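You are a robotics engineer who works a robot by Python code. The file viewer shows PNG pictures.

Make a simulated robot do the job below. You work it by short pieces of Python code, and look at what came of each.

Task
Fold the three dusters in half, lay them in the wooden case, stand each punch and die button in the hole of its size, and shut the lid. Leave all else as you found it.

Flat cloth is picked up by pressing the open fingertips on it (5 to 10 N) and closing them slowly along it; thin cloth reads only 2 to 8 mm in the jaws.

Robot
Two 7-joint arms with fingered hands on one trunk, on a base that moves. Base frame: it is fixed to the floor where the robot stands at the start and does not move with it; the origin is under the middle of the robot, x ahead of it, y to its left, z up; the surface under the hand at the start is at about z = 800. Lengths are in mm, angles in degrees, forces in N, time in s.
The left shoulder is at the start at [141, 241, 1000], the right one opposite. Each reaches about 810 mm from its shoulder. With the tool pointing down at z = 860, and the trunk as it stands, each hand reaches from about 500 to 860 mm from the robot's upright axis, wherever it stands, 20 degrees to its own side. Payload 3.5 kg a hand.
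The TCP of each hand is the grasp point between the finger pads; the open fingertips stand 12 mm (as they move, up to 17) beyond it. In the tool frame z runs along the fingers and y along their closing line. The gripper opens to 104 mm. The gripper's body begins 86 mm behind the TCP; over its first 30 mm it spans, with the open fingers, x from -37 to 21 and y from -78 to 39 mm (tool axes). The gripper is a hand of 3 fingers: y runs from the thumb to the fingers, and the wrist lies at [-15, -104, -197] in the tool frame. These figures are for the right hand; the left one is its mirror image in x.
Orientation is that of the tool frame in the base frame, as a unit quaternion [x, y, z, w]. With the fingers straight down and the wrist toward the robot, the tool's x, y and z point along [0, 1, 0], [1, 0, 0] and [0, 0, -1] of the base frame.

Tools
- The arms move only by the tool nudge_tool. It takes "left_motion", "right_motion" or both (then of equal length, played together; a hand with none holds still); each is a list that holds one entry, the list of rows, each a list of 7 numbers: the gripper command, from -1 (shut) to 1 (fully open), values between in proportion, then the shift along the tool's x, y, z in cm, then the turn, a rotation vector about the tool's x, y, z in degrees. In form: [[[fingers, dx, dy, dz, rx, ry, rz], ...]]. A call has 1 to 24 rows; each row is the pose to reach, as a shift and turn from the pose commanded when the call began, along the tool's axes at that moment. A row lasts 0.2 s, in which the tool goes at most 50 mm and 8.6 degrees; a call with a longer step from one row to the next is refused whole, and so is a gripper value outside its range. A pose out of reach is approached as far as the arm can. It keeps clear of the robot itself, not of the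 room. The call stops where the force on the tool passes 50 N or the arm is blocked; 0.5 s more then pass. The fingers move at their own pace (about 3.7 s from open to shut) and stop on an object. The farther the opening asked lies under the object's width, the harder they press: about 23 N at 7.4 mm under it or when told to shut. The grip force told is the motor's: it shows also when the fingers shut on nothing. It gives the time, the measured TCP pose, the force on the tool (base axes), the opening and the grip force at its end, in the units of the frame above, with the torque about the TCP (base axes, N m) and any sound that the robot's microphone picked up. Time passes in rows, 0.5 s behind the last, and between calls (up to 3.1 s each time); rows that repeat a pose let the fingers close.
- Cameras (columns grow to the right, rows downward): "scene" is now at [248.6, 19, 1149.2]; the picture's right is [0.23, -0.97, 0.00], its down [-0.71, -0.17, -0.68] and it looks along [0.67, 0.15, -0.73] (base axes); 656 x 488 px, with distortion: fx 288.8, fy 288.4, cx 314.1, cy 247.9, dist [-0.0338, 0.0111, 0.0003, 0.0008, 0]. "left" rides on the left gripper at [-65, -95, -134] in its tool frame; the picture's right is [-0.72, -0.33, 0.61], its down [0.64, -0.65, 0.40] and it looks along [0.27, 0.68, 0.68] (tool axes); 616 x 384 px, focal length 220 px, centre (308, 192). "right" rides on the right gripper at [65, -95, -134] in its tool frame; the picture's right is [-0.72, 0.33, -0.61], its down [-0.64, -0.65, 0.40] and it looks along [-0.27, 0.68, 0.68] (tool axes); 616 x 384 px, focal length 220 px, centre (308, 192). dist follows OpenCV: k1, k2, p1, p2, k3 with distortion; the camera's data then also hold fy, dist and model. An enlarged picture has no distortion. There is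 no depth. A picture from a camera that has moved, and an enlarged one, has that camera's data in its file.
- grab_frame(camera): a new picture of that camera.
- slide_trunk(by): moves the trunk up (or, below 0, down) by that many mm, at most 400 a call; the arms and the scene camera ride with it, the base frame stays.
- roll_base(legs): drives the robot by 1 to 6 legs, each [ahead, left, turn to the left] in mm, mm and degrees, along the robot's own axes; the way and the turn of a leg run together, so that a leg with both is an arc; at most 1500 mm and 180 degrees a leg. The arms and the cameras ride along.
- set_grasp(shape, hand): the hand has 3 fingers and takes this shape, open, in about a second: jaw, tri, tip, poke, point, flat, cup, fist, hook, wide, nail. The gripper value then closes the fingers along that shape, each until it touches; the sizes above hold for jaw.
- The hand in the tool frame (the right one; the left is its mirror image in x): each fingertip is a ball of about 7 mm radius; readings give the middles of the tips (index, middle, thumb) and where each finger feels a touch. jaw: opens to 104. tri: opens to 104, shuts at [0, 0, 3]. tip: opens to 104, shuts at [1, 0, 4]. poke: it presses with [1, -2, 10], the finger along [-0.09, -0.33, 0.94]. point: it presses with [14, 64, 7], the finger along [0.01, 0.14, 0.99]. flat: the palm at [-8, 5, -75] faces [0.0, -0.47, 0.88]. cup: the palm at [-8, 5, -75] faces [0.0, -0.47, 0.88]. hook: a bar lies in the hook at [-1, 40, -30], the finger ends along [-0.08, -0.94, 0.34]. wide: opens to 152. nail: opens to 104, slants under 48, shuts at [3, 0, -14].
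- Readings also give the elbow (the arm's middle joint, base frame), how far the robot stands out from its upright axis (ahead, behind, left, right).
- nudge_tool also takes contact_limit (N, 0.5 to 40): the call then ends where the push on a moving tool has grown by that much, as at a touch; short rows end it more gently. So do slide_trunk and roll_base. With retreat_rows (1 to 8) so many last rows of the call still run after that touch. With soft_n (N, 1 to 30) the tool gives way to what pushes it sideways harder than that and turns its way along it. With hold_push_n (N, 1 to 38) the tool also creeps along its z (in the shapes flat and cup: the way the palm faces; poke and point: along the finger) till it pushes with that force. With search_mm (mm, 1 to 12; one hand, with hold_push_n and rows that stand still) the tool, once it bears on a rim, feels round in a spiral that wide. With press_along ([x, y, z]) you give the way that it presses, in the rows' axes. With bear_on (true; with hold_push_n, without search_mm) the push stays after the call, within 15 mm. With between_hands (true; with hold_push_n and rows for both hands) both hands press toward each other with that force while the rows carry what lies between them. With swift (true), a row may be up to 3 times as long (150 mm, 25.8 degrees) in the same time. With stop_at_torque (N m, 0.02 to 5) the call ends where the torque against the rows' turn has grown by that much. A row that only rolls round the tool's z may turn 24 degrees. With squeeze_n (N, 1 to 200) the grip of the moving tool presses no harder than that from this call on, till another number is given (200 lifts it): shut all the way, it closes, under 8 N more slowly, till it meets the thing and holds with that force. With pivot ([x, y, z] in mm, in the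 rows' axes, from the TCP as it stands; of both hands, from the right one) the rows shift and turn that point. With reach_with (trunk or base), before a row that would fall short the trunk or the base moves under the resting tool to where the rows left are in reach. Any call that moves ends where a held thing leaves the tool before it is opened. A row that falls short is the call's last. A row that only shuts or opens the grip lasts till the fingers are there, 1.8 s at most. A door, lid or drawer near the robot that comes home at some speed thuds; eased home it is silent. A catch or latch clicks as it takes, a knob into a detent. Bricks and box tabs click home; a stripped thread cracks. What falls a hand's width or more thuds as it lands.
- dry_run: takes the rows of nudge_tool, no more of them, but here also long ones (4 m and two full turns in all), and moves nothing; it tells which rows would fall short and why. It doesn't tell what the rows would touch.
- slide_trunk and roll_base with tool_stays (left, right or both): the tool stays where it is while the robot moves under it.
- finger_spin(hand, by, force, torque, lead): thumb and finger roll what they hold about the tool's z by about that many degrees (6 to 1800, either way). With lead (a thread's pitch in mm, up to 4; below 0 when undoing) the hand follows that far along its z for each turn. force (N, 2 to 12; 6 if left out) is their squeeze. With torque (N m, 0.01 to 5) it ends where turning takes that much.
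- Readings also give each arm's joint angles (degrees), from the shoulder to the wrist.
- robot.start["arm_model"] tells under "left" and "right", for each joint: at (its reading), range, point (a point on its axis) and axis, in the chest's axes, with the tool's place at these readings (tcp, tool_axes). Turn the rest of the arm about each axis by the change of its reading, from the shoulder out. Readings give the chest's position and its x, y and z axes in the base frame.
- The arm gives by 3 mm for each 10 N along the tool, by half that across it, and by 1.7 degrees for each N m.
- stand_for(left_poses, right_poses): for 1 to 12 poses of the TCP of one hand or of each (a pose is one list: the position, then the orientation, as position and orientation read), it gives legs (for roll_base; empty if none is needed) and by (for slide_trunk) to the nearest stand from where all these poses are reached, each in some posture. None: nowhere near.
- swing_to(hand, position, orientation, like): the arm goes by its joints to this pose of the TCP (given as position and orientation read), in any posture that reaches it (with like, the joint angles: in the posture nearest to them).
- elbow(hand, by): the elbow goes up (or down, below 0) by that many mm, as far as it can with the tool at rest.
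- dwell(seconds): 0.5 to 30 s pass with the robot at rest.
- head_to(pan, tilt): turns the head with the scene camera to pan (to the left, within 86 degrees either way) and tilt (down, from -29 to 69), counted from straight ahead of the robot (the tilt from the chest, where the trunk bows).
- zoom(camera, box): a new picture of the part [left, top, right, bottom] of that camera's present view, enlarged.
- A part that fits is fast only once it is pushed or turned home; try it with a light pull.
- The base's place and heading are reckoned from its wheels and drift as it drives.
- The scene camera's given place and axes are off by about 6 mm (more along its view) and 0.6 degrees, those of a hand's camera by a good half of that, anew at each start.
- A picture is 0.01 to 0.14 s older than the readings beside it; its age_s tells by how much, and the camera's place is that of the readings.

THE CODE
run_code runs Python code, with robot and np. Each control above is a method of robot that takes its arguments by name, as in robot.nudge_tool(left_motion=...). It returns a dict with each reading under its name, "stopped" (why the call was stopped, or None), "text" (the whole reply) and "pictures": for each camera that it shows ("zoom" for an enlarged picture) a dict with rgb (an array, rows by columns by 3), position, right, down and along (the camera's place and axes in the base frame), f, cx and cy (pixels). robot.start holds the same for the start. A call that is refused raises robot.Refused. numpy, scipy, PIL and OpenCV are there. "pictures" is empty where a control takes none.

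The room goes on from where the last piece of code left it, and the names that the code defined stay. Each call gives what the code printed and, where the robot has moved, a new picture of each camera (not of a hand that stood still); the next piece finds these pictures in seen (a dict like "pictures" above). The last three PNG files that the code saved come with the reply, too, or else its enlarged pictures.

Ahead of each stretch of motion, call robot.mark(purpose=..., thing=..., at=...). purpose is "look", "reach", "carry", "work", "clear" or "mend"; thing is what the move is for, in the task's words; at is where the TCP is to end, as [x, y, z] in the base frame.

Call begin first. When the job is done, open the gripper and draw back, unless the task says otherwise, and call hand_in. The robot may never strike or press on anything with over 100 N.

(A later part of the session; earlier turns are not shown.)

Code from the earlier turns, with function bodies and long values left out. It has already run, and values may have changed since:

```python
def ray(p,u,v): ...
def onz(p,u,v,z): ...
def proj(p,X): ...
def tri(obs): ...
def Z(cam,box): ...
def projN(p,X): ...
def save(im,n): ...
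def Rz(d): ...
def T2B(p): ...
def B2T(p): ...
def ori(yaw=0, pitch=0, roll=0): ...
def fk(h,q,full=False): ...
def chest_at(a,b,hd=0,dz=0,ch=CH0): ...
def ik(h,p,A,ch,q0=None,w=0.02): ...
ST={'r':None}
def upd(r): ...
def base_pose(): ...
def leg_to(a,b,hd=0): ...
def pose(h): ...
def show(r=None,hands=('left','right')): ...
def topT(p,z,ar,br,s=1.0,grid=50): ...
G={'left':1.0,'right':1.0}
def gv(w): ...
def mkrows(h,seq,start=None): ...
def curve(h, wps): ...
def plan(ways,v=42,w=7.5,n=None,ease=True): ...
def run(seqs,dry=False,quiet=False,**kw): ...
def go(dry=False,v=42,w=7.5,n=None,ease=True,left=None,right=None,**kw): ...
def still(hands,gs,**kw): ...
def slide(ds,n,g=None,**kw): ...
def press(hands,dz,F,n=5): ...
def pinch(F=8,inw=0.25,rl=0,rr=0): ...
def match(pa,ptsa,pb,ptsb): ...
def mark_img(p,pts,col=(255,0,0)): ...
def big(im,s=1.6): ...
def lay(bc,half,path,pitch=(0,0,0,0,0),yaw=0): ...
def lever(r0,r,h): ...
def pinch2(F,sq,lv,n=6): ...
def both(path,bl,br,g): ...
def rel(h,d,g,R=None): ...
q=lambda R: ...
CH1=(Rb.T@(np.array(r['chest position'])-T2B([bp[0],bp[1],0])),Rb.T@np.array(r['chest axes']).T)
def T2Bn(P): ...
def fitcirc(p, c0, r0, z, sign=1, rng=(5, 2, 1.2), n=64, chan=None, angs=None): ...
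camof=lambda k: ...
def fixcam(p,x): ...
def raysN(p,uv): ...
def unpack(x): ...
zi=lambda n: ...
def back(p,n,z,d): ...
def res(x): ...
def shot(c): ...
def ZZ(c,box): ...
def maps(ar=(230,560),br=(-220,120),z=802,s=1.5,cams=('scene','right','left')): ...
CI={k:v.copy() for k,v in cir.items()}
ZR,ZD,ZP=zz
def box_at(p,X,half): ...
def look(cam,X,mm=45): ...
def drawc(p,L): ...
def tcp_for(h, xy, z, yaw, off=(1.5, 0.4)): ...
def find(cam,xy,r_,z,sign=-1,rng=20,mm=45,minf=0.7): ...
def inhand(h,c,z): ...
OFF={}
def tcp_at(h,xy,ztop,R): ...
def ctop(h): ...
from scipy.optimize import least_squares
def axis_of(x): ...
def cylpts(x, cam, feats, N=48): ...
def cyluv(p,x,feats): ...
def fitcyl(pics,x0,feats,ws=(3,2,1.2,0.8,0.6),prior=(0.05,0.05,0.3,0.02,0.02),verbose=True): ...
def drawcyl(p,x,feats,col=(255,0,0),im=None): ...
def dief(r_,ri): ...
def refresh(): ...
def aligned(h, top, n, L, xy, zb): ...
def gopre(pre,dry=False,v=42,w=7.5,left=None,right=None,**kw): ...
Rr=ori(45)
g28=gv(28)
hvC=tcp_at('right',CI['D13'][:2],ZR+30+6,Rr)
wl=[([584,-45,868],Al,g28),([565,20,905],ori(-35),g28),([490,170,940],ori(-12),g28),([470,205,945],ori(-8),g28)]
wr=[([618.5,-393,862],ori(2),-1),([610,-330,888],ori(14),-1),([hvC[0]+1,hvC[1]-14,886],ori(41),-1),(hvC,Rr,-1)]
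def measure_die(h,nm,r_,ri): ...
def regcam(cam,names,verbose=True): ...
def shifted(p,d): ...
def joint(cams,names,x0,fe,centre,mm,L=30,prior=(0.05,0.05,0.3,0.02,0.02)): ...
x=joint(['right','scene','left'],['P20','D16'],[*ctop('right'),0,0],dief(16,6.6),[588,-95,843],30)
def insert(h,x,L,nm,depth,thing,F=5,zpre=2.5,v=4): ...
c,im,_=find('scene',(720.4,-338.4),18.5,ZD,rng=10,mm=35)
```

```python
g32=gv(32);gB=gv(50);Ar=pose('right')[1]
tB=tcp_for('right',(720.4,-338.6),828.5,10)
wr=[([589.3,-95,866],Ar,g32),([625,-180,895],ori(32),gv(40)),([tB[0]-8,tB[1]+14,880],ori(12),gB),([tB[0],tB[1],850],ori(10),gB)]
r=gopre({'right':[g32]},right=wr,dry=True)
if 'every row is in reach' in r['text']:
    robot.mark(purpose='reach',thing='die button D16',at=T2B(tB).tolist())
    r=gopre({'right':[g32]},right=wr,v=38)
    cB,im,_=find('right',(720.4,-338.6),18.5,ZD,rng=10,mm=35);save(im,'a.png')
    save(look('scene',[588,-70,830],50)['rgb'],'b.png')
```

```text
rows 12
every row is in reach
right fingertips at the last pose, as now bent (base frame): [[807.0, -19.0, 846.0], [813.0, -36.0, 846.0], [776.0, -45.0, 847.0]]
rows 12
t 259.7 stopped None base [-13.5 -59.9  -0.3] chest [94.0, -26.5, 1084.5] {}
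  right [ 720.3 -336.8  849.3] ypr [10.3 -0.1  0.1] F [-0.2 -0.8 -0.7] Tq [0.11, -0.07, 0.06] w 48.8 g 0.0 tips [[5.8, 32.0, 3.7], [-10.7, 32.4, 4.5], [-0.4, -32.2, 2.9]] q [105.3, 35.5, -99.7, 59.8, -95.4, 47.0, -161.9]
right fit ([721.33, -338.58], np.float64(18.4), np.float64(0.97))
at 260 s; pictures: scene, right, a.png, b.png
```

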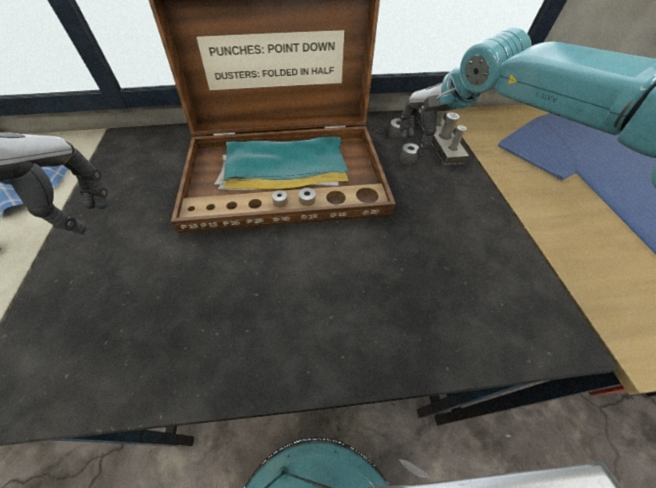

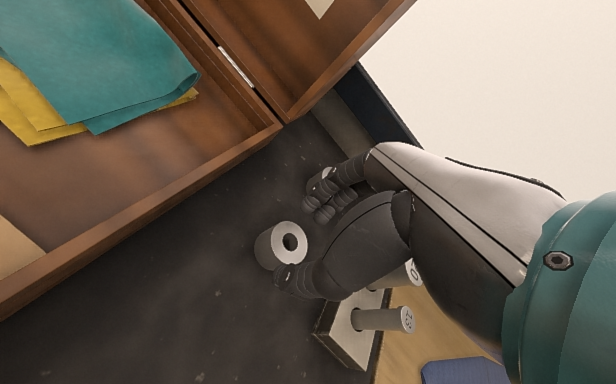

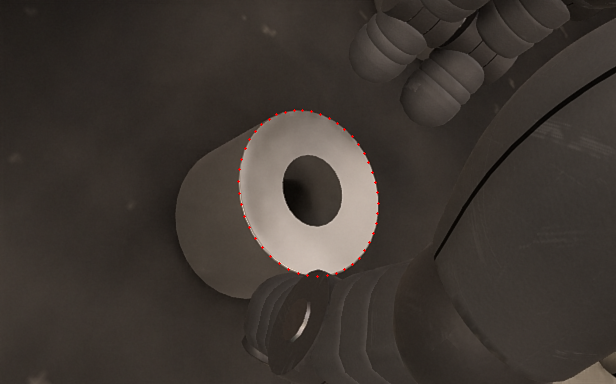

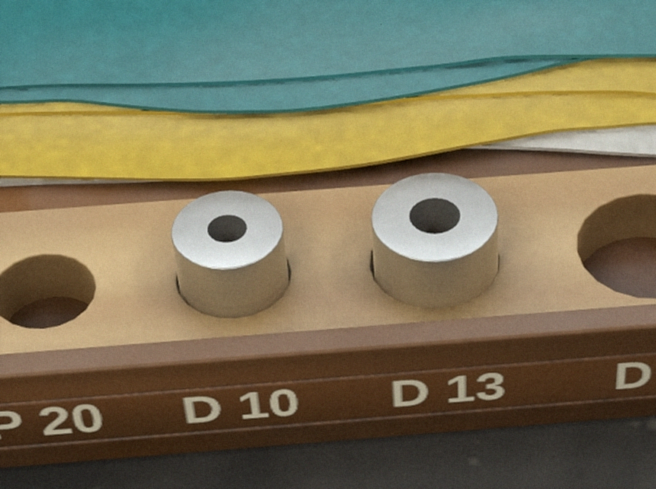

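```python
def gopost(h,way,post,v=14,**kw):
    sq=plan({h:way},v,7.5);p,A,g=sq[h][-1];sq[h]+= [(p,A,g_) for g_ in post];return run(sq,**kw)
tB=tcp_for('right',cB,828.5,10)
r=gopost('right',[(tB,ori(10),gB)],[gB,-1,-1],v=12,squeeze_n=20)
cB2,im,_=find('right',cB,18.5,ZD,rng=6,mm=35,minf=0.6);save(im,'a.png')
if cB2 is not None: OFF['right']=inhand('right',cB2,ZD);print(OFF['right'])
```

```text
t 262.5 stopped None base [-13.6 -60.   -0.3] chest [94.0, -26.6, 1084.5] {}
  right [ 719.9 -337.9  828.6] ypr [ 9.8 -0.1  0.1] F [ 0.2 -1.1 -0.5] Tq [0.12, 0.08, 0.09] w 29.0 g 16.5 tips [[7.1, 21.9, 3.6], [-10.8, 20.0, 4.0], [1.1, -23.0, 3.6]] q [103.2, 35.3, -100.2, 59.3, -96.7, 44.8, -160.8]
right fit ([720.69, -338.95], np.float64(18.44), np.float64(0.81))
[-1.2  0.6 -2. ]
at 262 s; pictures: scene, right, a.png
```

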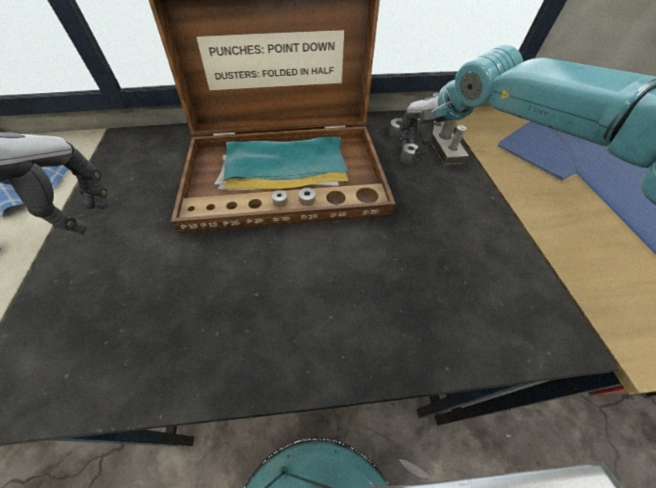

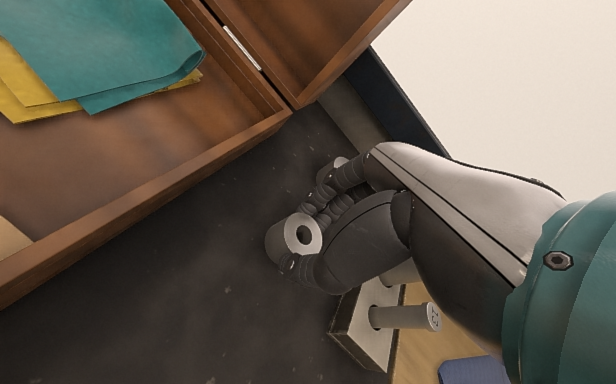

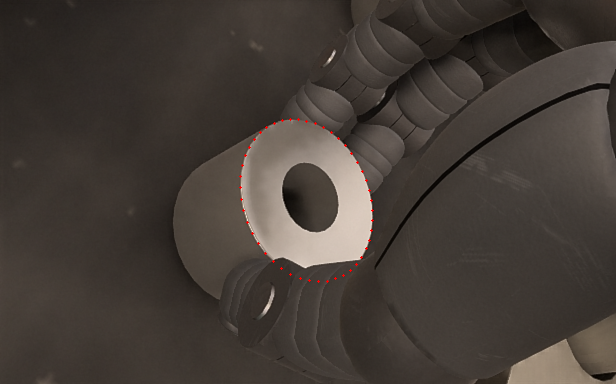

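```python
hv=tcp_at('right',np.array(CI['D16'][:2])+[2.2,1.0],ZR+30+7,Rr)
wr=[([719.9,-337,862],ori(11),-1),([690,-290,888],ori(20),-1),([hv[0]+8,hv[1]-11,886],ori(42),-1),(hv,Rr,-1)]
robot.mark(purpose='carry',thing='die button D16',at=T2B(hv).tolist())
r=go(right=wr,v=36)
x=joint(['right','scene','left'],['P20','P16','D20'],[*(ctop('right')-[2,1,0]),0,0],dief(18.5,8.1),[588,-152,843],32);print(CI['D16'])
```

```text
t 265.0 stopped None base [-13.5 -60.   -0.3] chest [94.6, -26.3, 1083.5] {}
  right [ 589.7 -149.9  857.1] ypr [45.1  0.1 -0.4] F [ 0.1 -1.  -2.3] Tq [0.12, 0.01, 0.05] w 28.2 g 19.7 tips [[7.1, 21.9, 3.6], [-12.4, 19.7, 3.9], [1.4, -22.6, 2.6]] q [107.9, 35.3, -99.7, 94.5, -99.1, 46.5, -161.5]
   right P20 ([2.06, 1.93], np.float64(13.12), np.float64(1.0))
   right P16 ([2.05, 2.23], np.float64(10.63), np.float64(1.0))
   right D20 ([2.14, 1.31], np.float64(22.01), np.float64(1.0))
   scene P20 ([-0.51, -0.29], np.float64(13.08), np.float64(1.0))
   scene P16 ([-0.61, -0.27], np.float64(10.61), np.float64(1.0))
   scene D20 ([-0.38, -0.25], np.float64(21.97), np.float64(0.921875))
   left P20 ([-1.37, 0.13], np.float64(13.06), np.float64(1.0))
   left P16 ([-1.32, -0.01], np.float64(10.59), np.float64(1.0))
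cyl [590.38, -150.96, 858.14, -0.37, 1.05] inl 225 of 245 rms 0.16
foot [590.58, -151.51, 828.15]
[ 588.7 -151.7   18.9]
at 265 s; pictures: scene, right, a.png, b.png, c.png
```

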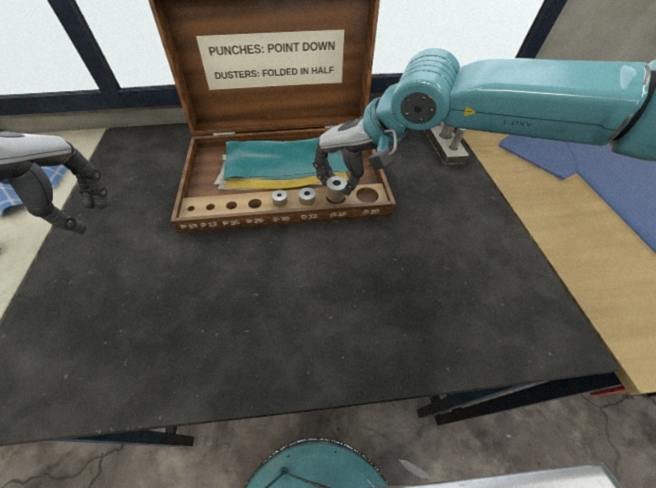

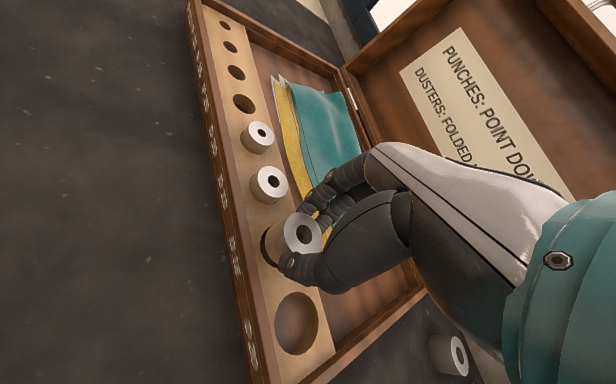

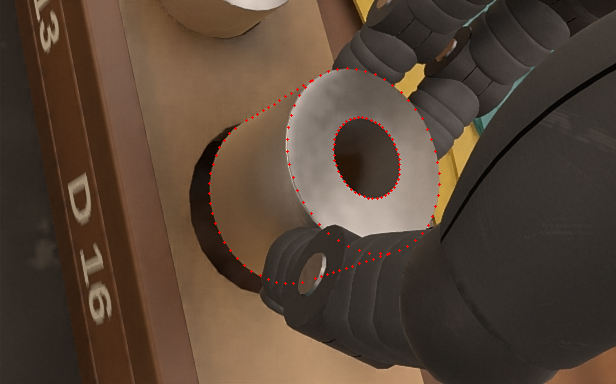

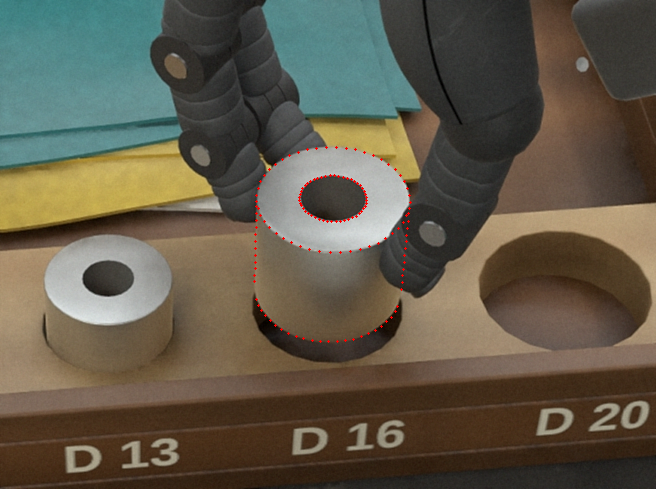

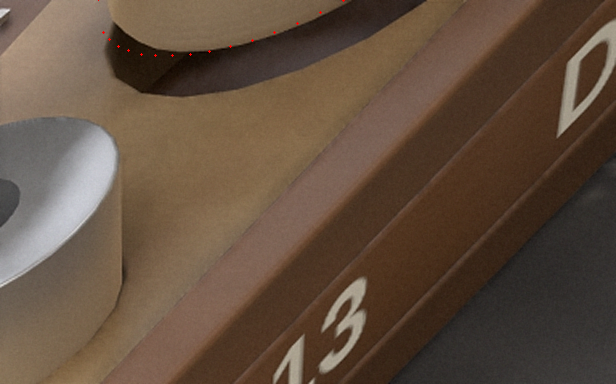

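```python
x=x+np.array([-0.5,0,0.6,0,0])
r=insert('right',x,30,'D16',14.5,'die button D16')
save(look('right',[588,-152,830],32)['rgb'],'a.png');save(look('scene',[588,-152,830],32)['rgb'],'b.png')
```

```text
[ 588.5 -150.6  854. ] [ 588.5 -150.6  837. ]
t 266.7 stopped None base [-13.5 -60.   -0.3] chest [94.6, -26.2, 1083.5] {}
  right [ 589.  -150.7  837.4] ypr [45.   0.6  0.7] F [ 0.5 -0.2 -2.7] Tq [0.04, 0.05, 0.06] w 27.0 g 20.3 tips [[4.5, 22.7, 3.6], [-11.0, 19.7, 5.2], [0.0, -23.2, 2.7]] q [105.4, 35.7, -100.0, 94.0, -100.1, 44.2, -161.8]
at 267 s; pictures: scene, right, a.png, b.png
```

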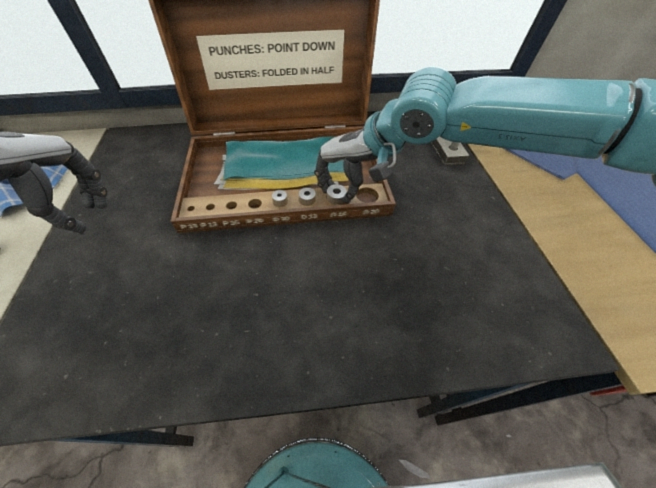

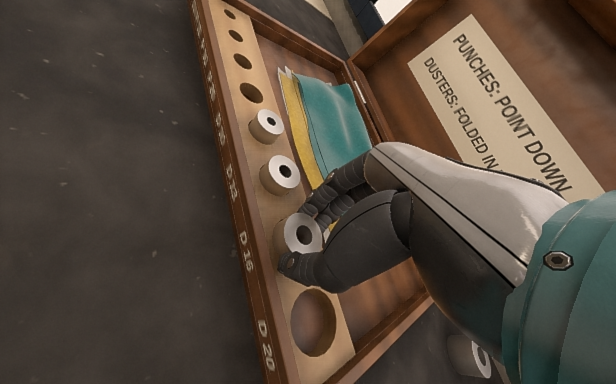

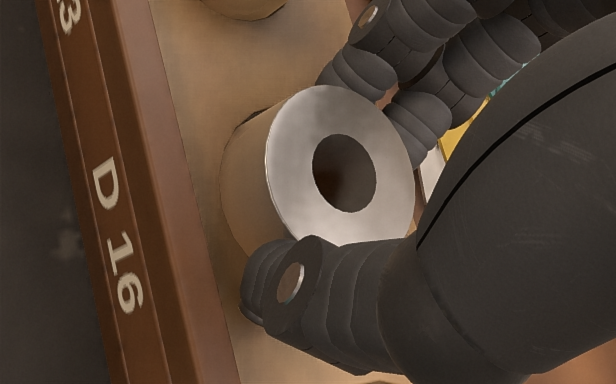

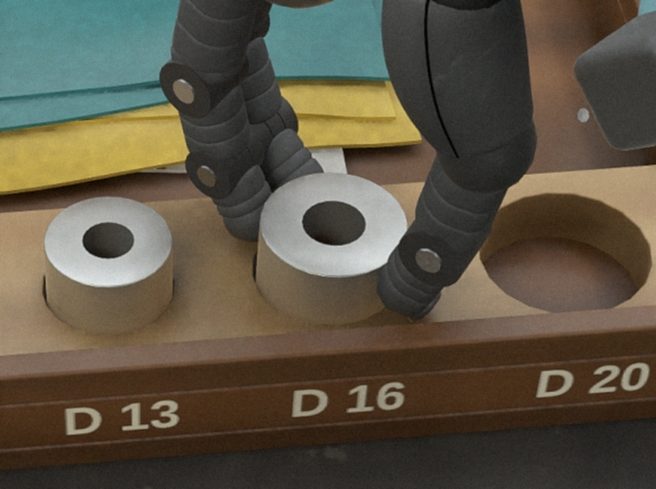

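```python
import inspect
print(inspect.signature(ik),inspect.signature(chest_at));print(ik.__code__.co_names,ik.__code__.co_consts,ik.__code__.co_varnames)
print(CH1)
print(robot.start['arm_model']['right'])
print(ik('right',T2B([589,-150.7,837.4]),ori(45),chest_at(-13.5,-60,-0.3,ch=CH1)))
print(ST['r']['text'])
```

```text
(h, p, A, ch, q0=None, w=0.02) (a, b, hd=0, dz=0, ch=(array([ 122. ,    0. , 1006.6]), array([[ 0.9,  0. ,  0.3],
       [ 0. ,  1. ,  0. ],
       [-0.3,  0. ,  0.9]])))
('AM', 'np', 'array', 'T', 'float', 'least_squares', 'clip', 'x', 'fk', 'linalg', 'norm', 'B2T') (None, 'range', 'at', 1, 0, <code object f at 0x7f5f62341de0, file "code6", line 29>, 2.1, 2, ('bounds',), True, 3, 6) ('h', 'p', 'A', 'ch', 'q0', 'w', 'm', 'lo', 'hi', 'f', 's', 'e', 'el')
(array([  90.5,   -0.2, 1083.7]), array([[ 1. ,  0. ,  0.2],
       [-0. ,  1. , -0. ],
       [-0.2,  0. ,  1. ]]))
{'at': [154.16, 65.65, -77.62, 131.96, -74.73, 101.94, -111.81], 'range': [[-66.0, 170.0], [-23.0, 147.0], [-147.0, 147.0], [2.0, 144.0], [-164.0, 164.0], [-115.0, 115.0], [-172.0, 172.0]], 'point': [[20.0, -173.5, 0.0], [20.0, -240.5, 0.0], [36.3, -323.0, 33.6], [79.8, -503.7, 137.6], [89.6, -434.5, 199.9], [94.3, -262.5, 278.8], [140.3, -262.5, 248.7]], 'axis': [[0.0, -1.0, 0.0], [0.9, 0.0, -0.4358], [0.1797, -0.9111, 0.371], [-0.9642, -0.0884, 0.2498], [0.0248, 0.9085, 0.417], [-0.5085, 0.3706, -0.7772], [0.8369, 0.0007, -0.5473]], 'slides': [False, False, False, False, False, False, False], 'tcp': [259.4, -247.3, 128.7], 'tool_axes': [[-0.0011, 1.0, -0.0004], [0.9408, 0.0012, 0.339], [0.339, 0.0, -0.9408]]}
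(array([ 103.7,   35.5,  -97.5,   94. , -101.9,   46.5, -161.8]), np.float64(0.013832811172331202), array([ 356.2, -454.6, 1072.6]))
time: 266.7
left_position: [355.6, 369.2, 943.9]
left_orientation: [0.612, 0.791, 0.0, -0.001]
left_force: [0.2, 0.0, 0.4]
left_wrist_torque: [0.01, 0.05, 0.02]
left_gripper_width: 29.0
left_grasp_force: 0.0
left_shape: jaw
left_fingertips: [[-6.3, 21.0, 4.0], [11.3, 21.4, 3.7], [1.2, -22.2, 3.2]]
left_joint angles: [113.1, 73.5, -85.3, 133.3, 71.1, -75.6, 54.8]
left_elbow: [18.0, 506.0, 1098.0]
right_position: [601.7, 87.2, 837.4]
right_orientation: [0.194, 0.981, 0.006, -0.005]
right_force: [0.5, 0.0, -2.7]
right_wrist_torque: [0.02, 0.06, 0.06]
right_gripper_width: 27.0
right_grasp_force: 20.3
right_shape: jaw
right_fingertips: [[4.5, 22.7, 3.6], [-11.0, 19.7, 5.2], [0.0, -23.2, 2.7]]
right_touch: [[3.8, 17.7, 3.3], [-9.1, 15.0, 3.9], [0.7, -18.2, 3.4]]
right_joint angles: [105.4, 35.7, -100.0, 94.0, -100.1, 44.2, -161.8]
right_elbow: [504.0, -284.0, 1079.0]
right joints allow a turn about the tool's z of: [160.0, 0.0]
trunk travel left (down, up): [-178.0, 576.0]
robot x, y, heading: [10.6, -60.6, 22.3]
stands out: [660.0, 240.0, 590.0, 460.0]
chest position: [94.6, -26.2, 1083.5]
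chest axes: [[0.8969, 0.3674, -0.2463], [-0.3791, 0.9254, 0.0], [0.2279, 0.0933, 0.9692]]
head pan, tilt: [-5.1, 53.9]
at 267 s; pictures: none, as the robot has not moved
```

```python
import itertools,time
PU={'p13':(723,-439.5),'p20':(770.9,-438.7),'p10':(821,-437.9),'p16':(865.1,-437.1)}
def poses_for(y16=0,y10=-20,yP=30):
    return [('A',[822.9,-340.9,828.5],5),('D20',[589.5,-213.2,837],40),
     ('p13',[723,-439.5,866],-25),('p10',[821,-437.9,866],y10),('p10u',[821,-437.9,915],y10),('p16',[865.1,-437.1,866],y16),('p16u',[865.1,-437.1,915],y16),
     ('P10',[585.7,124.2,868],yP),('P10u',[585.7,124.2,930],yP),('P16',[586.5,48.4,868],20)]
q00=np.array(ST['r']['right_joint angles'])
res=[];t0=time.time()
for a_,b_,hd in itertools.product((20,40),(-90,-120,-150,-180),(5,15,25)):
    ch=chest_at(a_,b_,hd,ch=CH1);o=[]
    for nm,p_,y_ in poses_for():
        q_,e,el=ik('right',T2B(p_),ori(y_),ch,q0=q00);o.append((nm,round(float(e),1),int(q_[3]),int(q_[6])))
    print(a_,b_,hd,' '.join('%s:%s/%d/%d'%t for t in o))
print(time.time()-t0)
```

```text
20 -90 5 A:0.8/32/-169 D20:0.0/111/-147 p13:0.0/80/-114 p10:0.0/29/-147 p10u:0.0/28/-150 p16:43.2/29/-169 p16u:44.1/30/-169 P10:0.0/66/-118 P10u:0.0/65/-121 P16:0.0/84/-103
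20 -90 15 A:0.0/55/-156 D20:0.0/121/-146 p13:0.0/90/-114 p10:0.0/53/-136 p10u:0.0/53/-139 p16:24.6/38/-169 p16u:26.0/38/-169 P10:0.0/82/-108 P10u:0.0/82/-111 P16:0.0/98/-97
20 -90 25 A:0.0/68/-153 D20:0.0/128/-148 p13:0.0/97/-116 p10:0.0/64/-134 p10u:0.0/64/-138 p16:16.7/46/-169 p16u:18.3/47/-169 P10:0.0/97/-102 P10u:0.0/96/-105 P16:0.0/110/-92
20 -120 5 A:0.0/32/-165 D20:0.0/111/-142 p13:0.0/82/-110 p10:0.0/34/-141 p10u:0.0/33/-143 p16:36.0/26/-169 p16u:36.8/27/-169 P10:0.0/55/-121 P10u:0.0/54/-125 P16:0.0/77/-104
20 -120 15 A:0.0/57/-151 D20:0.0/121/-140 p13:0.0/92/-109 p10:0.0/56/-130 p10u:0.0/56/-134 p16:15.1/35/-169 p16u:16.4/36/-169 P10:0.0/74/-110 P10u:0.0/74/-113 P16:0.0/92/-97
20 -120 25 A:0.0/70/-147 D20:0.0/129/-141 p13:0.0/99/-112 p10:0.0/68/-129 p10u:0.0/67/-133 p16:5.1/45/-169 p16u:6.7/45/-169 P10:0.0/90/-102 P10u:0.0/89/-105 P16:0.0/105/-92
20 -150 5 A:0.0/32/-161 D20:0.0/109/-138 p13:0.0/82/-106 p10:0.0/36/-136 p10u:0.0/35/-139 p16:30.2/23/-169 p16u:30.9/24/-169 P10:13.7/51/-125 P10u:14.5/50/-127 P16:0.0/68/-106
20 -150 15 A:0.0/58/-146 D20:0.0/120/-135 p13:0.0/94/-105 p10:0.0/58/-126 p10u:0.0/58/-129 p16:6.9/32/-169 p16u:8.1/32/-169 P10:0.0/65/-113 P10u:0.0/64/-116 P16:0.0/85/-98
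20 -150 25 A:0.0/71/-142 D20:0.0/128/-135 p13:0.0/101/-107 p10:0.0/70/-124 p10u:0.0/70/-128 p16:0.0/46/-166 p16u:0.0/46/-167 P10:0.0/82/-104 P10u:0.0/81/-107 P16:0.0/99/-92
20 -180 5 A:0.0/31/-158 D20:0.0/107/-134 p13:0.0/83/-102 p10:0.0/37/-132 p10u:0.0/36/-135 p16:26.1/19/-169 p16u:26.7/20/-169 P10:37.4/52/-123 P10u:38.0/52/-125 P16:0.0/58/-109
20 -180 15 A:0.0/58/-142 D20:0.0/118/-130 p13:0.0/94/-101 p10:0.0/60/-122 p10u:0.0/59/-125 p16:0.0/28/-169 p16u:1.2/28/-169 P10:0.0/53/-117 P10u:0.0/52/-121 P16:0.0/77/-99
20 -180 25 A:0.0/72/-137 D20:0.0/127/-129 p13:0.0/103/-103 p10:0.0/72/-120 p10u:0.0/72/-124 p16:0.0/50/-159 p16u:0.0/50/-161 P10:0.0/73/-106 P10u:0.0/73/-109 P16:0.0/92/-92
40 -90 5 A:0.0/47/-159 D20:0.0/116/-143 p13:0.0/86/-111 p10:0.0/46/-137 p10u:0.0/45/-140 p16:28.8/32/-169 p16u:29.9/33/-169 P10:0.0/71/-113 P10u:0.0/70/-117 P16:0.0/89/-100
40 -90 15 A:0.0/65/-150 D20:0.0/126/-142 p13:0.0/96/-112 p10:0.0/63/-131 p10u:0.0/62/-134 p16:12.0/42/-169 p16u:13.5/42/-169 P10:0.0/87/-105 P10u:0.0/86/-108 P16:0.0/102/-94
40 -90 25 A:0.0/75/-148 D20:0.0/133/-146 p13:0.0/102/-115 p10:0.0/72/-131 p10u:0.0/72/-135 p16:6.0/51/-169 p16u:7.7/52/-169 P10:0.0/100/-98 P10u:0.0/100/-101 P16:0.0/114/-89
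40 -120 5 A:0.0/48/-154 D20:0.0/116/-138 p13:0.0/88/-107 p10:0.0/49/-132 p10u:0.0/48/-135 p16:20.9/29/-169 p16u:21.9/30/-169 P10:0.0/61/-116 P10u:0.0/60/-120 P16:0.0/82/-101
40 -120 15 A:0.0/66/-145 D20:0.0/125/-136 p13:0.0/98/-107 p10:0.0/65/-126 p10u:0.0/65/-129 p16:1.8/39/-169 p16u:3.2/40/-169 P10:0.0/79/-106 P10u:0.0/78/-109 P16:0.0/96/-94
40 -120 25 A:0.0/77/-142 D20:0.0/133/-138 p13:0.0/105/-110 p10:0.0/75/-126 p10u:0.0/75/-130 p16:0.0/53/-166 p16u:0.0/52/-167 P10:0.0/94/-99 P10u:0.0/93/-102 P16:0.0/108/-88
40 -150 5 A:0.0/48/-150 D20:0.0/114/-134 p13:0.0/89/-103 p10:0.0/50/-127 p10u:0.0/50/-130 p16:14.5/25/-169 p16u:15.5/26/-169 P10:8.9/55/-122 P10u:9.7/54/-123 P16:0.0/74/-102
40 -150 15 A:0.0/67/-140 D20:0.0/124/-131 p13:0.0/99/-103 p10:0.0/67/-121 p10u:0.0/67/-125 p16:0.0/42/-164 p16u:0.0/42/-165 P10:0.0/70/-108 P10u:0.0/69/-112 P16:0.0/89/-94
40 -150 25 A:0.0/79/-137 D20:0.0/133/-131 p13:0.0/107/-105 p10:0.0/78/-121 p10u:0.0/78/-125 p16:0.0/57/-159 p16u:0.0/57/-161 P10:0.0/86/-100 P10u:0.0/85/-103 P16:0.0/102/-88
40 -180 5 A:0.0/47/-146 D20:0.0/112/-131 p13:0.0/89/-100 p10:0.0/51/-124 p10u:0.0/50/-127 p16:9.8/21/-169 p16u:10.7/22/-169 P10:33.0/56/-120 P10u:33.5/55/-122 P16:0.0/64/-105
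40 -180 15 A:0.0/67/-136 D20:0.0/123/-127 p13:0.0/100/-99 p10:0.0/68/-117 p10u:0.0/68/-121 p16:0.0/45/-158 p16u:0.0/45/-160 P10:0.0/59/-112 P10u:0.0/58/-116 P16:0.0/81/-96
40 -180 25 A:0.0/79/-132 D20:0.0/132/-126 p13:0.0/108/-101 p10:0.0/80/-117 p10u:0.0/79/-121 p16:0.0/60/-153 p16u:0.0/60/-155 P10:0.0/78/-102 P10u:0.0/77/-106 P16:0.0/95/-89
6.525730133056641
at 267 s; pictures: none, as the robot has not moved
```

```python
p=shot('scene')
save(ZZ('scene',[200,330,656,488])['rgb'],'a.png')
for uv in [(420,408),(432,421),(545,390),(620,378),(655,385),(600,465),(420,486),(310,440),(380,488),(245,488)]:
    print(uv,[ (z,np.round(onz(p,*uv,z),0).tolist()) for z in (0,300,800,1050)])
```

```text
(420, 408) [(0, [451.0, -332.0, 0.0]), (300, [390.0, -248.0, 300.0]), (800, [287.0, -110.0, 800.0]), (1050, [236.0, -40.0, 1050.0])]
(432, 421) [(0, [420.0, -378.0, 0.0]), (300, [367.0, -283.0, 300.0]), (800, [277.0, -126.0, 800.0]), (1050, [232.0, -47.0, 1050.0])]
(545, 390) [(0, [654.0, -794.0, 0.0]), (300, [543.0, -597.0, 300.0]), (800, [357.0, -268.0, 800.0]), (1050, [265.0, -104.0, 1050.0])]
(620, 378) [(0, [790.0, -1090.0, 0.0]), (300, [645.0, -820.0, 300.0]), (800, [404.0, -370.0, 800.0]), (1050, [283.0, -145.0, 1050.0])]
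(655, 385) [(0, [801.0, -1213.0, 0.0]), (300, [654.0, -913.0, 300.0]), (800, [408.0, -412.0, 800.0]), (1050, [285.0, -162.0, 1050.0])]
(600, 465) [(0, [454.0, -939.0, 0.0]), (300, [392.0, -706.0, 300.0]), (800, [289.0, -318.0, 800.0]), (1050, [237.0, -124.0, 1050.0])]
(420, 486) [(0, [217.0, -354.0, 0.0]), (300, [214.0, -265.0, 300.0]), (800, [207.0, -117.0, 800.0]), (1050, [204.0, -43.0, 1050.0])]
(310, 440) [(0, [234.0, 32.0, 0.0]), (300, [226.0, 25.0, 300.0]), (800, [213.0, 15.0, 800.0]), (1050, [207.0, 10.0, 1050.0])]
(380, 488) [(0, [174.0, -229.0, 0.0]), (300, [181.0, -171.0, 300.0]), (800, [192.0, -74.0, 800.0]), (1050, [198.0, -26.0, 1050.0])]
(245, 488) [(0, [42.0, 195.0, 0.0]), (300, [81.0, 149.0, 300.0]), (800, [147.0, 71.0, 800.0]), (1050, [180.0, 32.0, 1050.0])]
at 267 s; pictures: a.png
```

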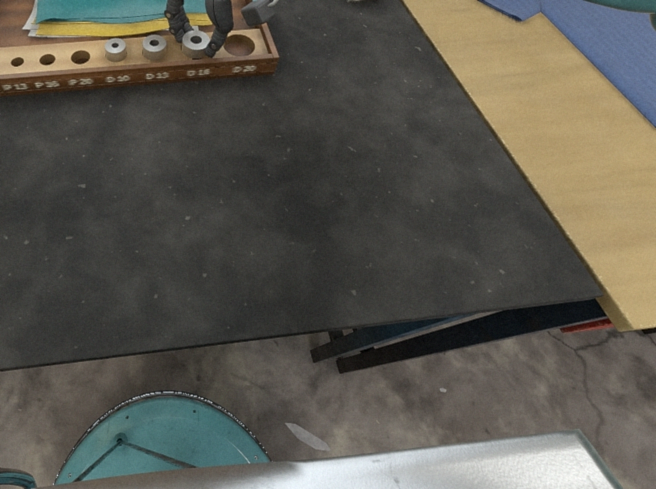

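```python
g36=gv(36);gA=gv(56);Ar=pose('right')[1]
wr=[([589,-151,868],Ar,g36),([596,-215,903],ori(28),gv(45)),([604,-300,912],ori(8),gA)]
robot.mark(purpose='clear',thing='die button D16',at=T2B(wr[-1][0]).tolist())
r=gopre({'right':[g36]},right=wr,v=38)
for nm,r_,ri in(('D10',14,5.1),('D13',16,6.6),('D16',18.5,8.1)):
    p=look('scene',[*CI[nm][:2],835],35)
    fe=[('c',r_,0,'all'),('c',ri,0,'all'),('s',r_,2,10)]
    x=fitcyl([p],[*CI[nm][:2],837,0,0],fe,prior=(3,3,0.01,0.02,0.02))
save(look('scene',[588,-100,830],80)['rgb'],'a.png')
print(leg_to(18,-175,24))
```

```text
rows 9
t 270.2 stopped None base [-13.5 -60.   -0.3] chest [94.5, -26.2, 1083.2] {}
  right [ 603.2 -299.2  911.9] ypr [ 8.1 -0.   0. ] F [ 0.5 -0.2 -1.3] Tq [0.06, -0.02, 0.03] w 54.7 g 0.0 tips [[6.2, 34.1, 3.8], [-10.8, 35.2, 4.4], [0.1, -36.0, 1.9]] q [117.7, 51.6, -102.1, 102.4, -109.4, 60.2, -130.6]
cyl [587.4, -44.34, 839.69, 0.96, 1.03] inl 89 of 105 rms 0.19
cyl [588.03, -95.88, 838.74, 0.94, -0.57] inl 83 of 107 rms 0.19
cyl [588.69, -151.97, 838.9, 0.89, -0.35] inl 84 of 106 rms 0.18
[7.3, -119.9, 24.3]
at 270 s; pictures: scene, right, a.png
```

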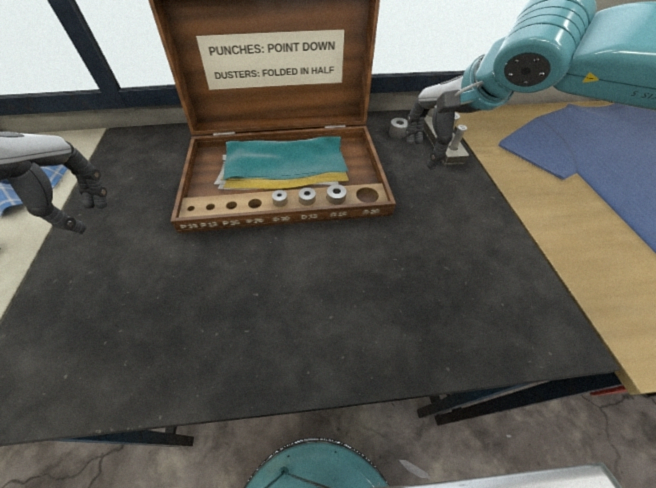

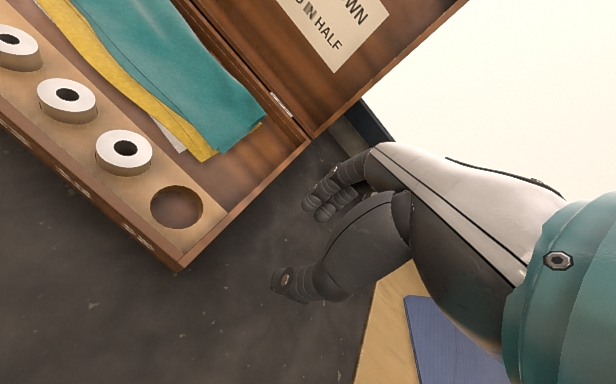

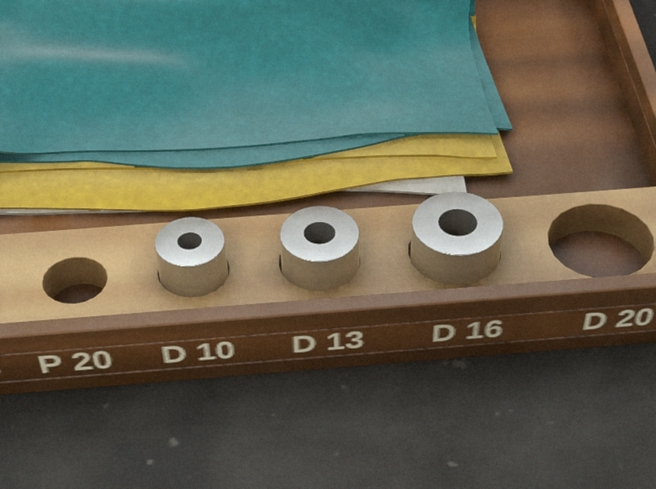

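```python
robot.mark(purpose='reach',thing='die button D20',at=T2B([822,-340,828.5]).tolist())
r=upd(robot.roll_base(legs=[leg_to(18,-175,24)]));show()
r=upd(robot.head_to(pan=-20,tilt=43));show()
```

```text
t 272.1 stopped None base [  19.4 -176.8   24.7] chest [147.5, -90.8, 1083.2] {}
  left [346.1 265.2 944.1] ypr [16.8 -0.   0.1] F [ 0.3 -0.3  0.8] Tq [0.07, 0.09, 0.04] w 29.0 g 0.0 tips [[-6.3, 21.0, 4.0], [11.3, 21.4, 3.7], [1.2, -22.2, 3.2]] q [113.1, 73.5, -85.3, 133.4, 71.2, -75.6, 54.8]
  right [ 678.9 -135.5  912.1] ypr [32.8 -0.   0. ] F [ 0.3 -1.1 -1.2] Tq [0.21, -0.02, 0.08] w 54.7 g 0.1 tips [[6.2, 34.1, 3.8], [-10.8, 35.2, 4.4], [0.1, -36.0, 1.9]] q [117.7, 51.6, -102.1, 102.4, -109.4, 60.2, -130.6]
t 273.2 stopped None base [  19.5 -177.1   24.7] chest [147.7, -90.8, 1083.2] {}
  left [346.1 265.2 943.9] ypr [16.8 -0.   0.1] F [ 0.3 -0.4  0.5] Tq [0.08, 0.06, 0.05] w 29.0 g 0.0 tips [[-6.3, 21.0, 4.0], [11.3, 21.4, 3.7], [1.2, -22.2, 3.2]] q [113.1, 73.5, -85.3, 133.4, 71.2, -75.6, 54.8]
  right [ 679.  -135.2  911.9] ypr [33. -0.  0.] F [ 0.1 -0.9 -1.2] Tq [0.17, -0.07, 0.06] w 54.7 g 0.1 tips [[6.2, 34.1, 3.8], [-10.8, 35.2, 4.4], [0.1, -36.0, 1.9]] q [117.7, 51.6, -102.1, 102.4, -109.4, 60.2, -130.6]
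at 273 s; pictures: scene, right, left
```

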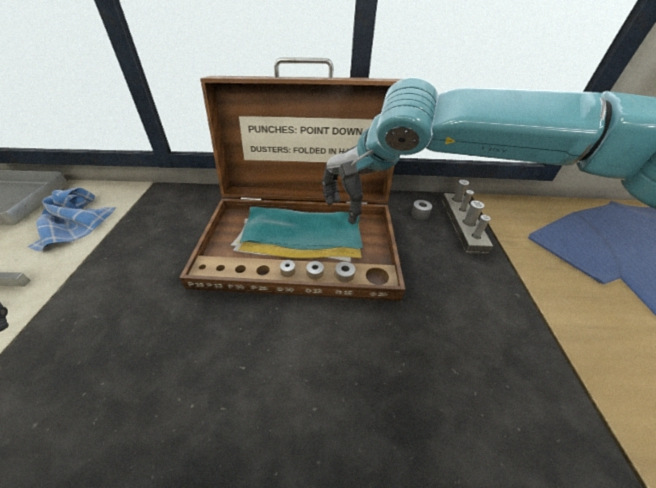

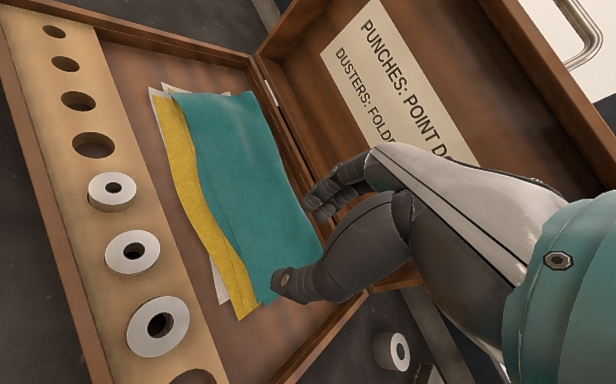

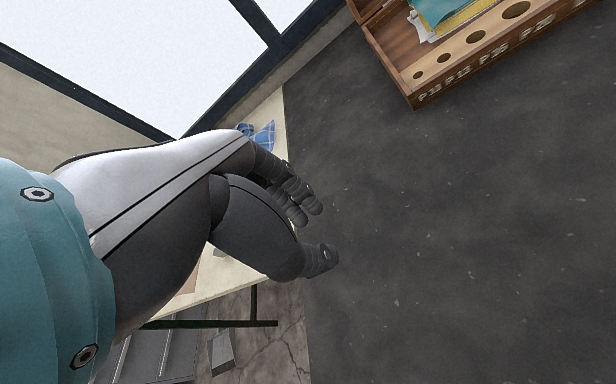

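```python
CI0={k:np.array(v,float).copy() for k,v in CI.items()}
print(list(CI0))
meas={}
for cam in('scene','right','left'):
    for nm in('P10','P13','P16','P20','D20'):
        hh=CI0[nm]
        try: p=look(cam,[hh[0],hh[1],ZR],hh[2]+22)
        except Exception as e: continue
        f=fitcirc(p,hh[:2],hh[2],ZR,sign=1,rng=(10,1.5,1))
        if f and f['frac']>0.7: meas[cam,nm]=f['c'];print(cam,nm,np.round(f['c'],2).tolist(),np.round(f['c']-hh[:2],2).tolist(),round(f['r'],2),f['frac'])
cA,im,_=find('scene',(822.9,-340.9),21.5,ZD,rng=12,mm=40);save(im,'a.png')
cA2,im,_=find('right',(822.9,-340.9),21.5,ZD,rng=12,mm=40)
p=look('scene',[795,-438,850],75);save(p['rgb'],'b.png')
for nm,r_ in(('p13',9.5),('p20',14),('p10',8),('p16',11.5)):
    find('scene',PU[nm],r_,ZP,rng=10,mm=30)
```

```text
['P10', 'P13', 'P16', 'P20', 'D10', 'D13', 'D16', 'D20', 'A', 'B', 'C', 'D', 'p16', 'p10', 'p20', 'p13']
scene P10 [584.48, 125.65] [-1.19, 1.49] 7.12 1.0
scene P13 [585.09, 89.53] [-0.98, 1.54] 8.62 1.0
scene P16 [585.58, 49.98] [-0.94, 1.6] 10.6 1.0
scene P20 [586.32, 5.84] [-0.69, 1.61] 13.08 1.0
scene D20 [589.4, -211.54] [-0.1, 1.61] 21.99 1.0
right P10 [585.55, 127.71] [-0.12, 3.55] 7.15 1.0
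right P13 [586.14, 91.36] [0.06, 3.37] 8.65 1.0
right P16 [586.75, 51.52] [0.23, 3.14] 10.65 1.0
right P20 [587.43, 7.21] [0.42, 2.98] 13.14 1.0
left P10 [583.71, 126.23] [-1.97, 2.07] 7.12 1.0
left P13 [584.11, 90.21] [-1.96, 2.22] 8.61 1.0
left P16 [584.53, 50.68] [-1.99, 2.31] 10.59 1.0
left P20 [584.85, 6.8] [-2.17, 2.56] 13.03 1.0
scene fit ([822.92, -338.75], np.float64(21.41), np.float64(1.0))
right fit ([823.93, -337.58], np.float64(21.36), np.float64(1.0))
scene fit ([722.92, -437.34], np.float64(9.44), np.float64(1.0))
scene fit ([771.05, -436.43], np.float64(13.91), np.float64(1.0))
scene fit ([821.12, -435.48], np.float64(7.94), np.float64(1.0))
scene fit ([865.2, -434.63], np.float64(11.46), np.float64(1.0))
at 273 s; pictures: a.png, b.png
```

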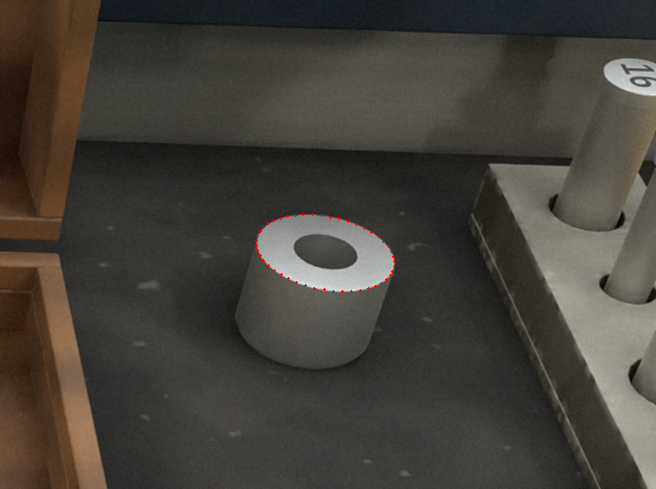

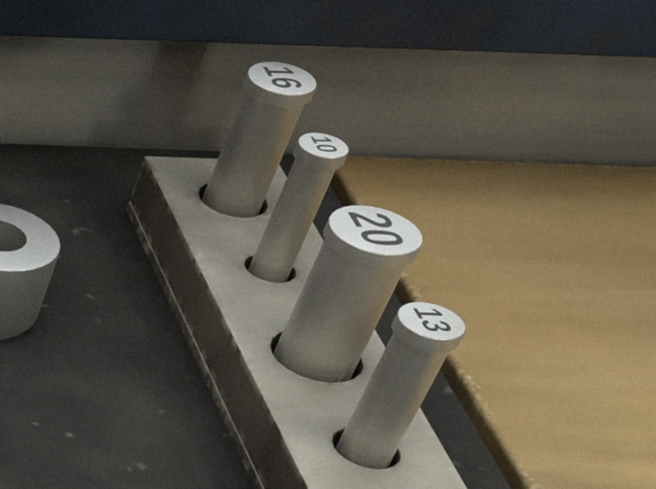

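```python
nm5=['P10','P13','P16','P20','D20']
X0=np.array([CI0[k][:2] for k in nm5]);X1=np.array([meas['scene',k] for k in nm5])+[0.45,0.3]
def rig(x,P): c_,s_=np.cos(x[2]),np.sin(x[2]);return (P-[587,0])@np.array([[c_,s_],[-s_,c_]])+[587,0]+x[:2]
so=least_squares(lambda x:(rig(x,X0)-X1).ravel(),[0,0,0]);print(so.x[:2],np.degrees(so.x[2]),np.abs(so.fun).max())
for k in ('P10','P13','P16','P20','D10','D13','D16','D20'): CI[k]=np.r_[rig(so.x,CI0[k][None,:2])[0],CI0[k][2]]
PU={'p13':(723.3,-437.0),'p20':(771.4,-436.1),'p10':(821.5,-435.2),'p16':(865.6,-434.3)}
tA=tcp_for('right',(823.5,-338.2),828.5,5)
wr=[([722,-285,903],ori(14),gA),([tA[0]-16,tA[1],878],ori(6),gA),([tA[0],tA[1],850],ori(5),gA)]
r=go(right=wr,dry=True)
if 'every row is in reach' in r['text']:
    robot.mark(purpose='reach',thing='die button D20',at=T2B(tA).tolist())
    r=go(right=wr,v=36)
    cA,im,_=find('right',(823.5,-338.2),21.5,ZD,rng=10,mm=38);save(im,'a.png')
```

```text
[-0.3  1.9] 0.17959224116841643 0.07218570591317075
every row is in reach
right fingertips at the last pose, as now bent (base frame): [[917.0, 26.0, 846.0], [926.0, 12.0, 846.0], [858.0, -12.0, 847.0]]
t 275.8 stopped None base [  19.5 -177.1   24.7] chest [147.7, -90.8, 1083.5] {}
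  right [ 823.3 -336.6  849.3] ypr [ 4.9 -0.1  0.2] F [ 1.  -0.3 -1. ] Tq [0.05, 0.05, 0.05] w 54.7 g 0.0 tips [[6.2, 34.1, 3.8], [-10.8, 35.2, 4.4], [0.1, -36.0, 1.9]] q [108.8, 59.7, -103.8, 72.1, -108.3, 51.1, -138.5]
right fit ([823.23, -338.95], np.float64(21.4), np.float64(0.94))
at 276 s; pictures: scene, right, a.png
```

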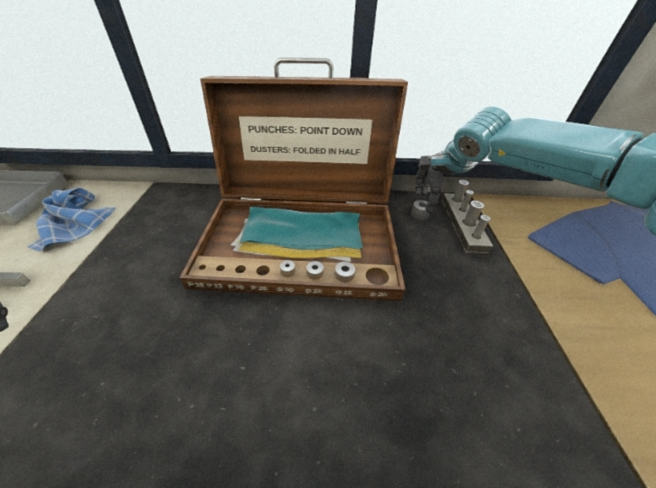

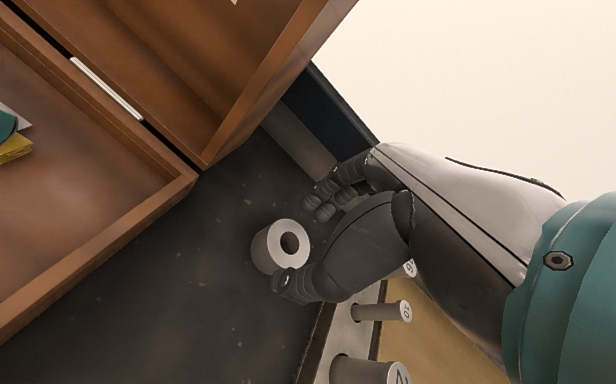

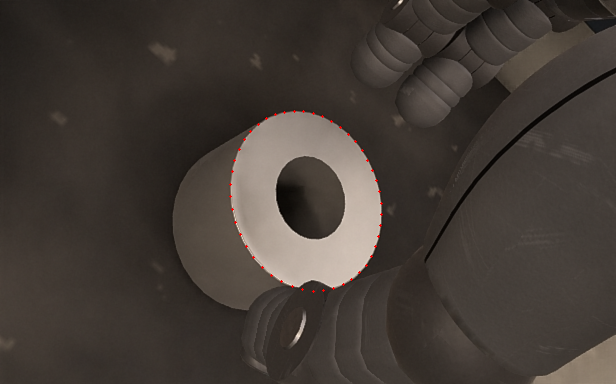

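```python
LIDP={'sc_full':shot('scene'),'sc_top':ZZ('scene',[190,40,420,130]),'sc_handle':ZZ('scene',[260,40,350,100]),'sc_case':ZZ('scene',[170,180,420,310]),'r_hinge':shot('right')}
tA=tcp_for('right',cA,828.5,5)
r=gopost('right',[(tA,ori(5),gA)],[gA,-1,-1],v=12,squeeze_n=20)
cA2,im,_=find('right',cA,21.5,ZD,rng=6,mm=38,minf=0.6);save(im,'a.png')
if cA2 is not None: OFF['right']=inhand('right',cA2,ZD);print(OFF['right'])
save(LIDP['sc_top']['rgb'],'b.png');save(LIDP['sc_case']['rgb'],'c.png')
```

```text
t 278.2 stopped None base [  19.5 -177.1   24.7] chest [147.6, -90.8, 1083.5] {}
  right [ 822.6 -337.7  829.5] ypr [ 5.   0.  -0.3] F [ 0.6 -1.  -1. ] Tq [0.11, -0.04, 0.07] w 34.9 g 14.0 tips [[5.6, 25.1, 4.6], [-11.1, 23.0, 4.1], [0.0, -27.2, 3.4]] q [106.6, 59.4, -104.3, 71.9, -109.9, 48.9, -137.0]
right fit ([822.65, -338.81], np.float64(21.42), np.float64(0.78))
[-1.2 -0.1 -1. ]
at 278 s; pictures: scene, right, a.png, b.png, c.png
```

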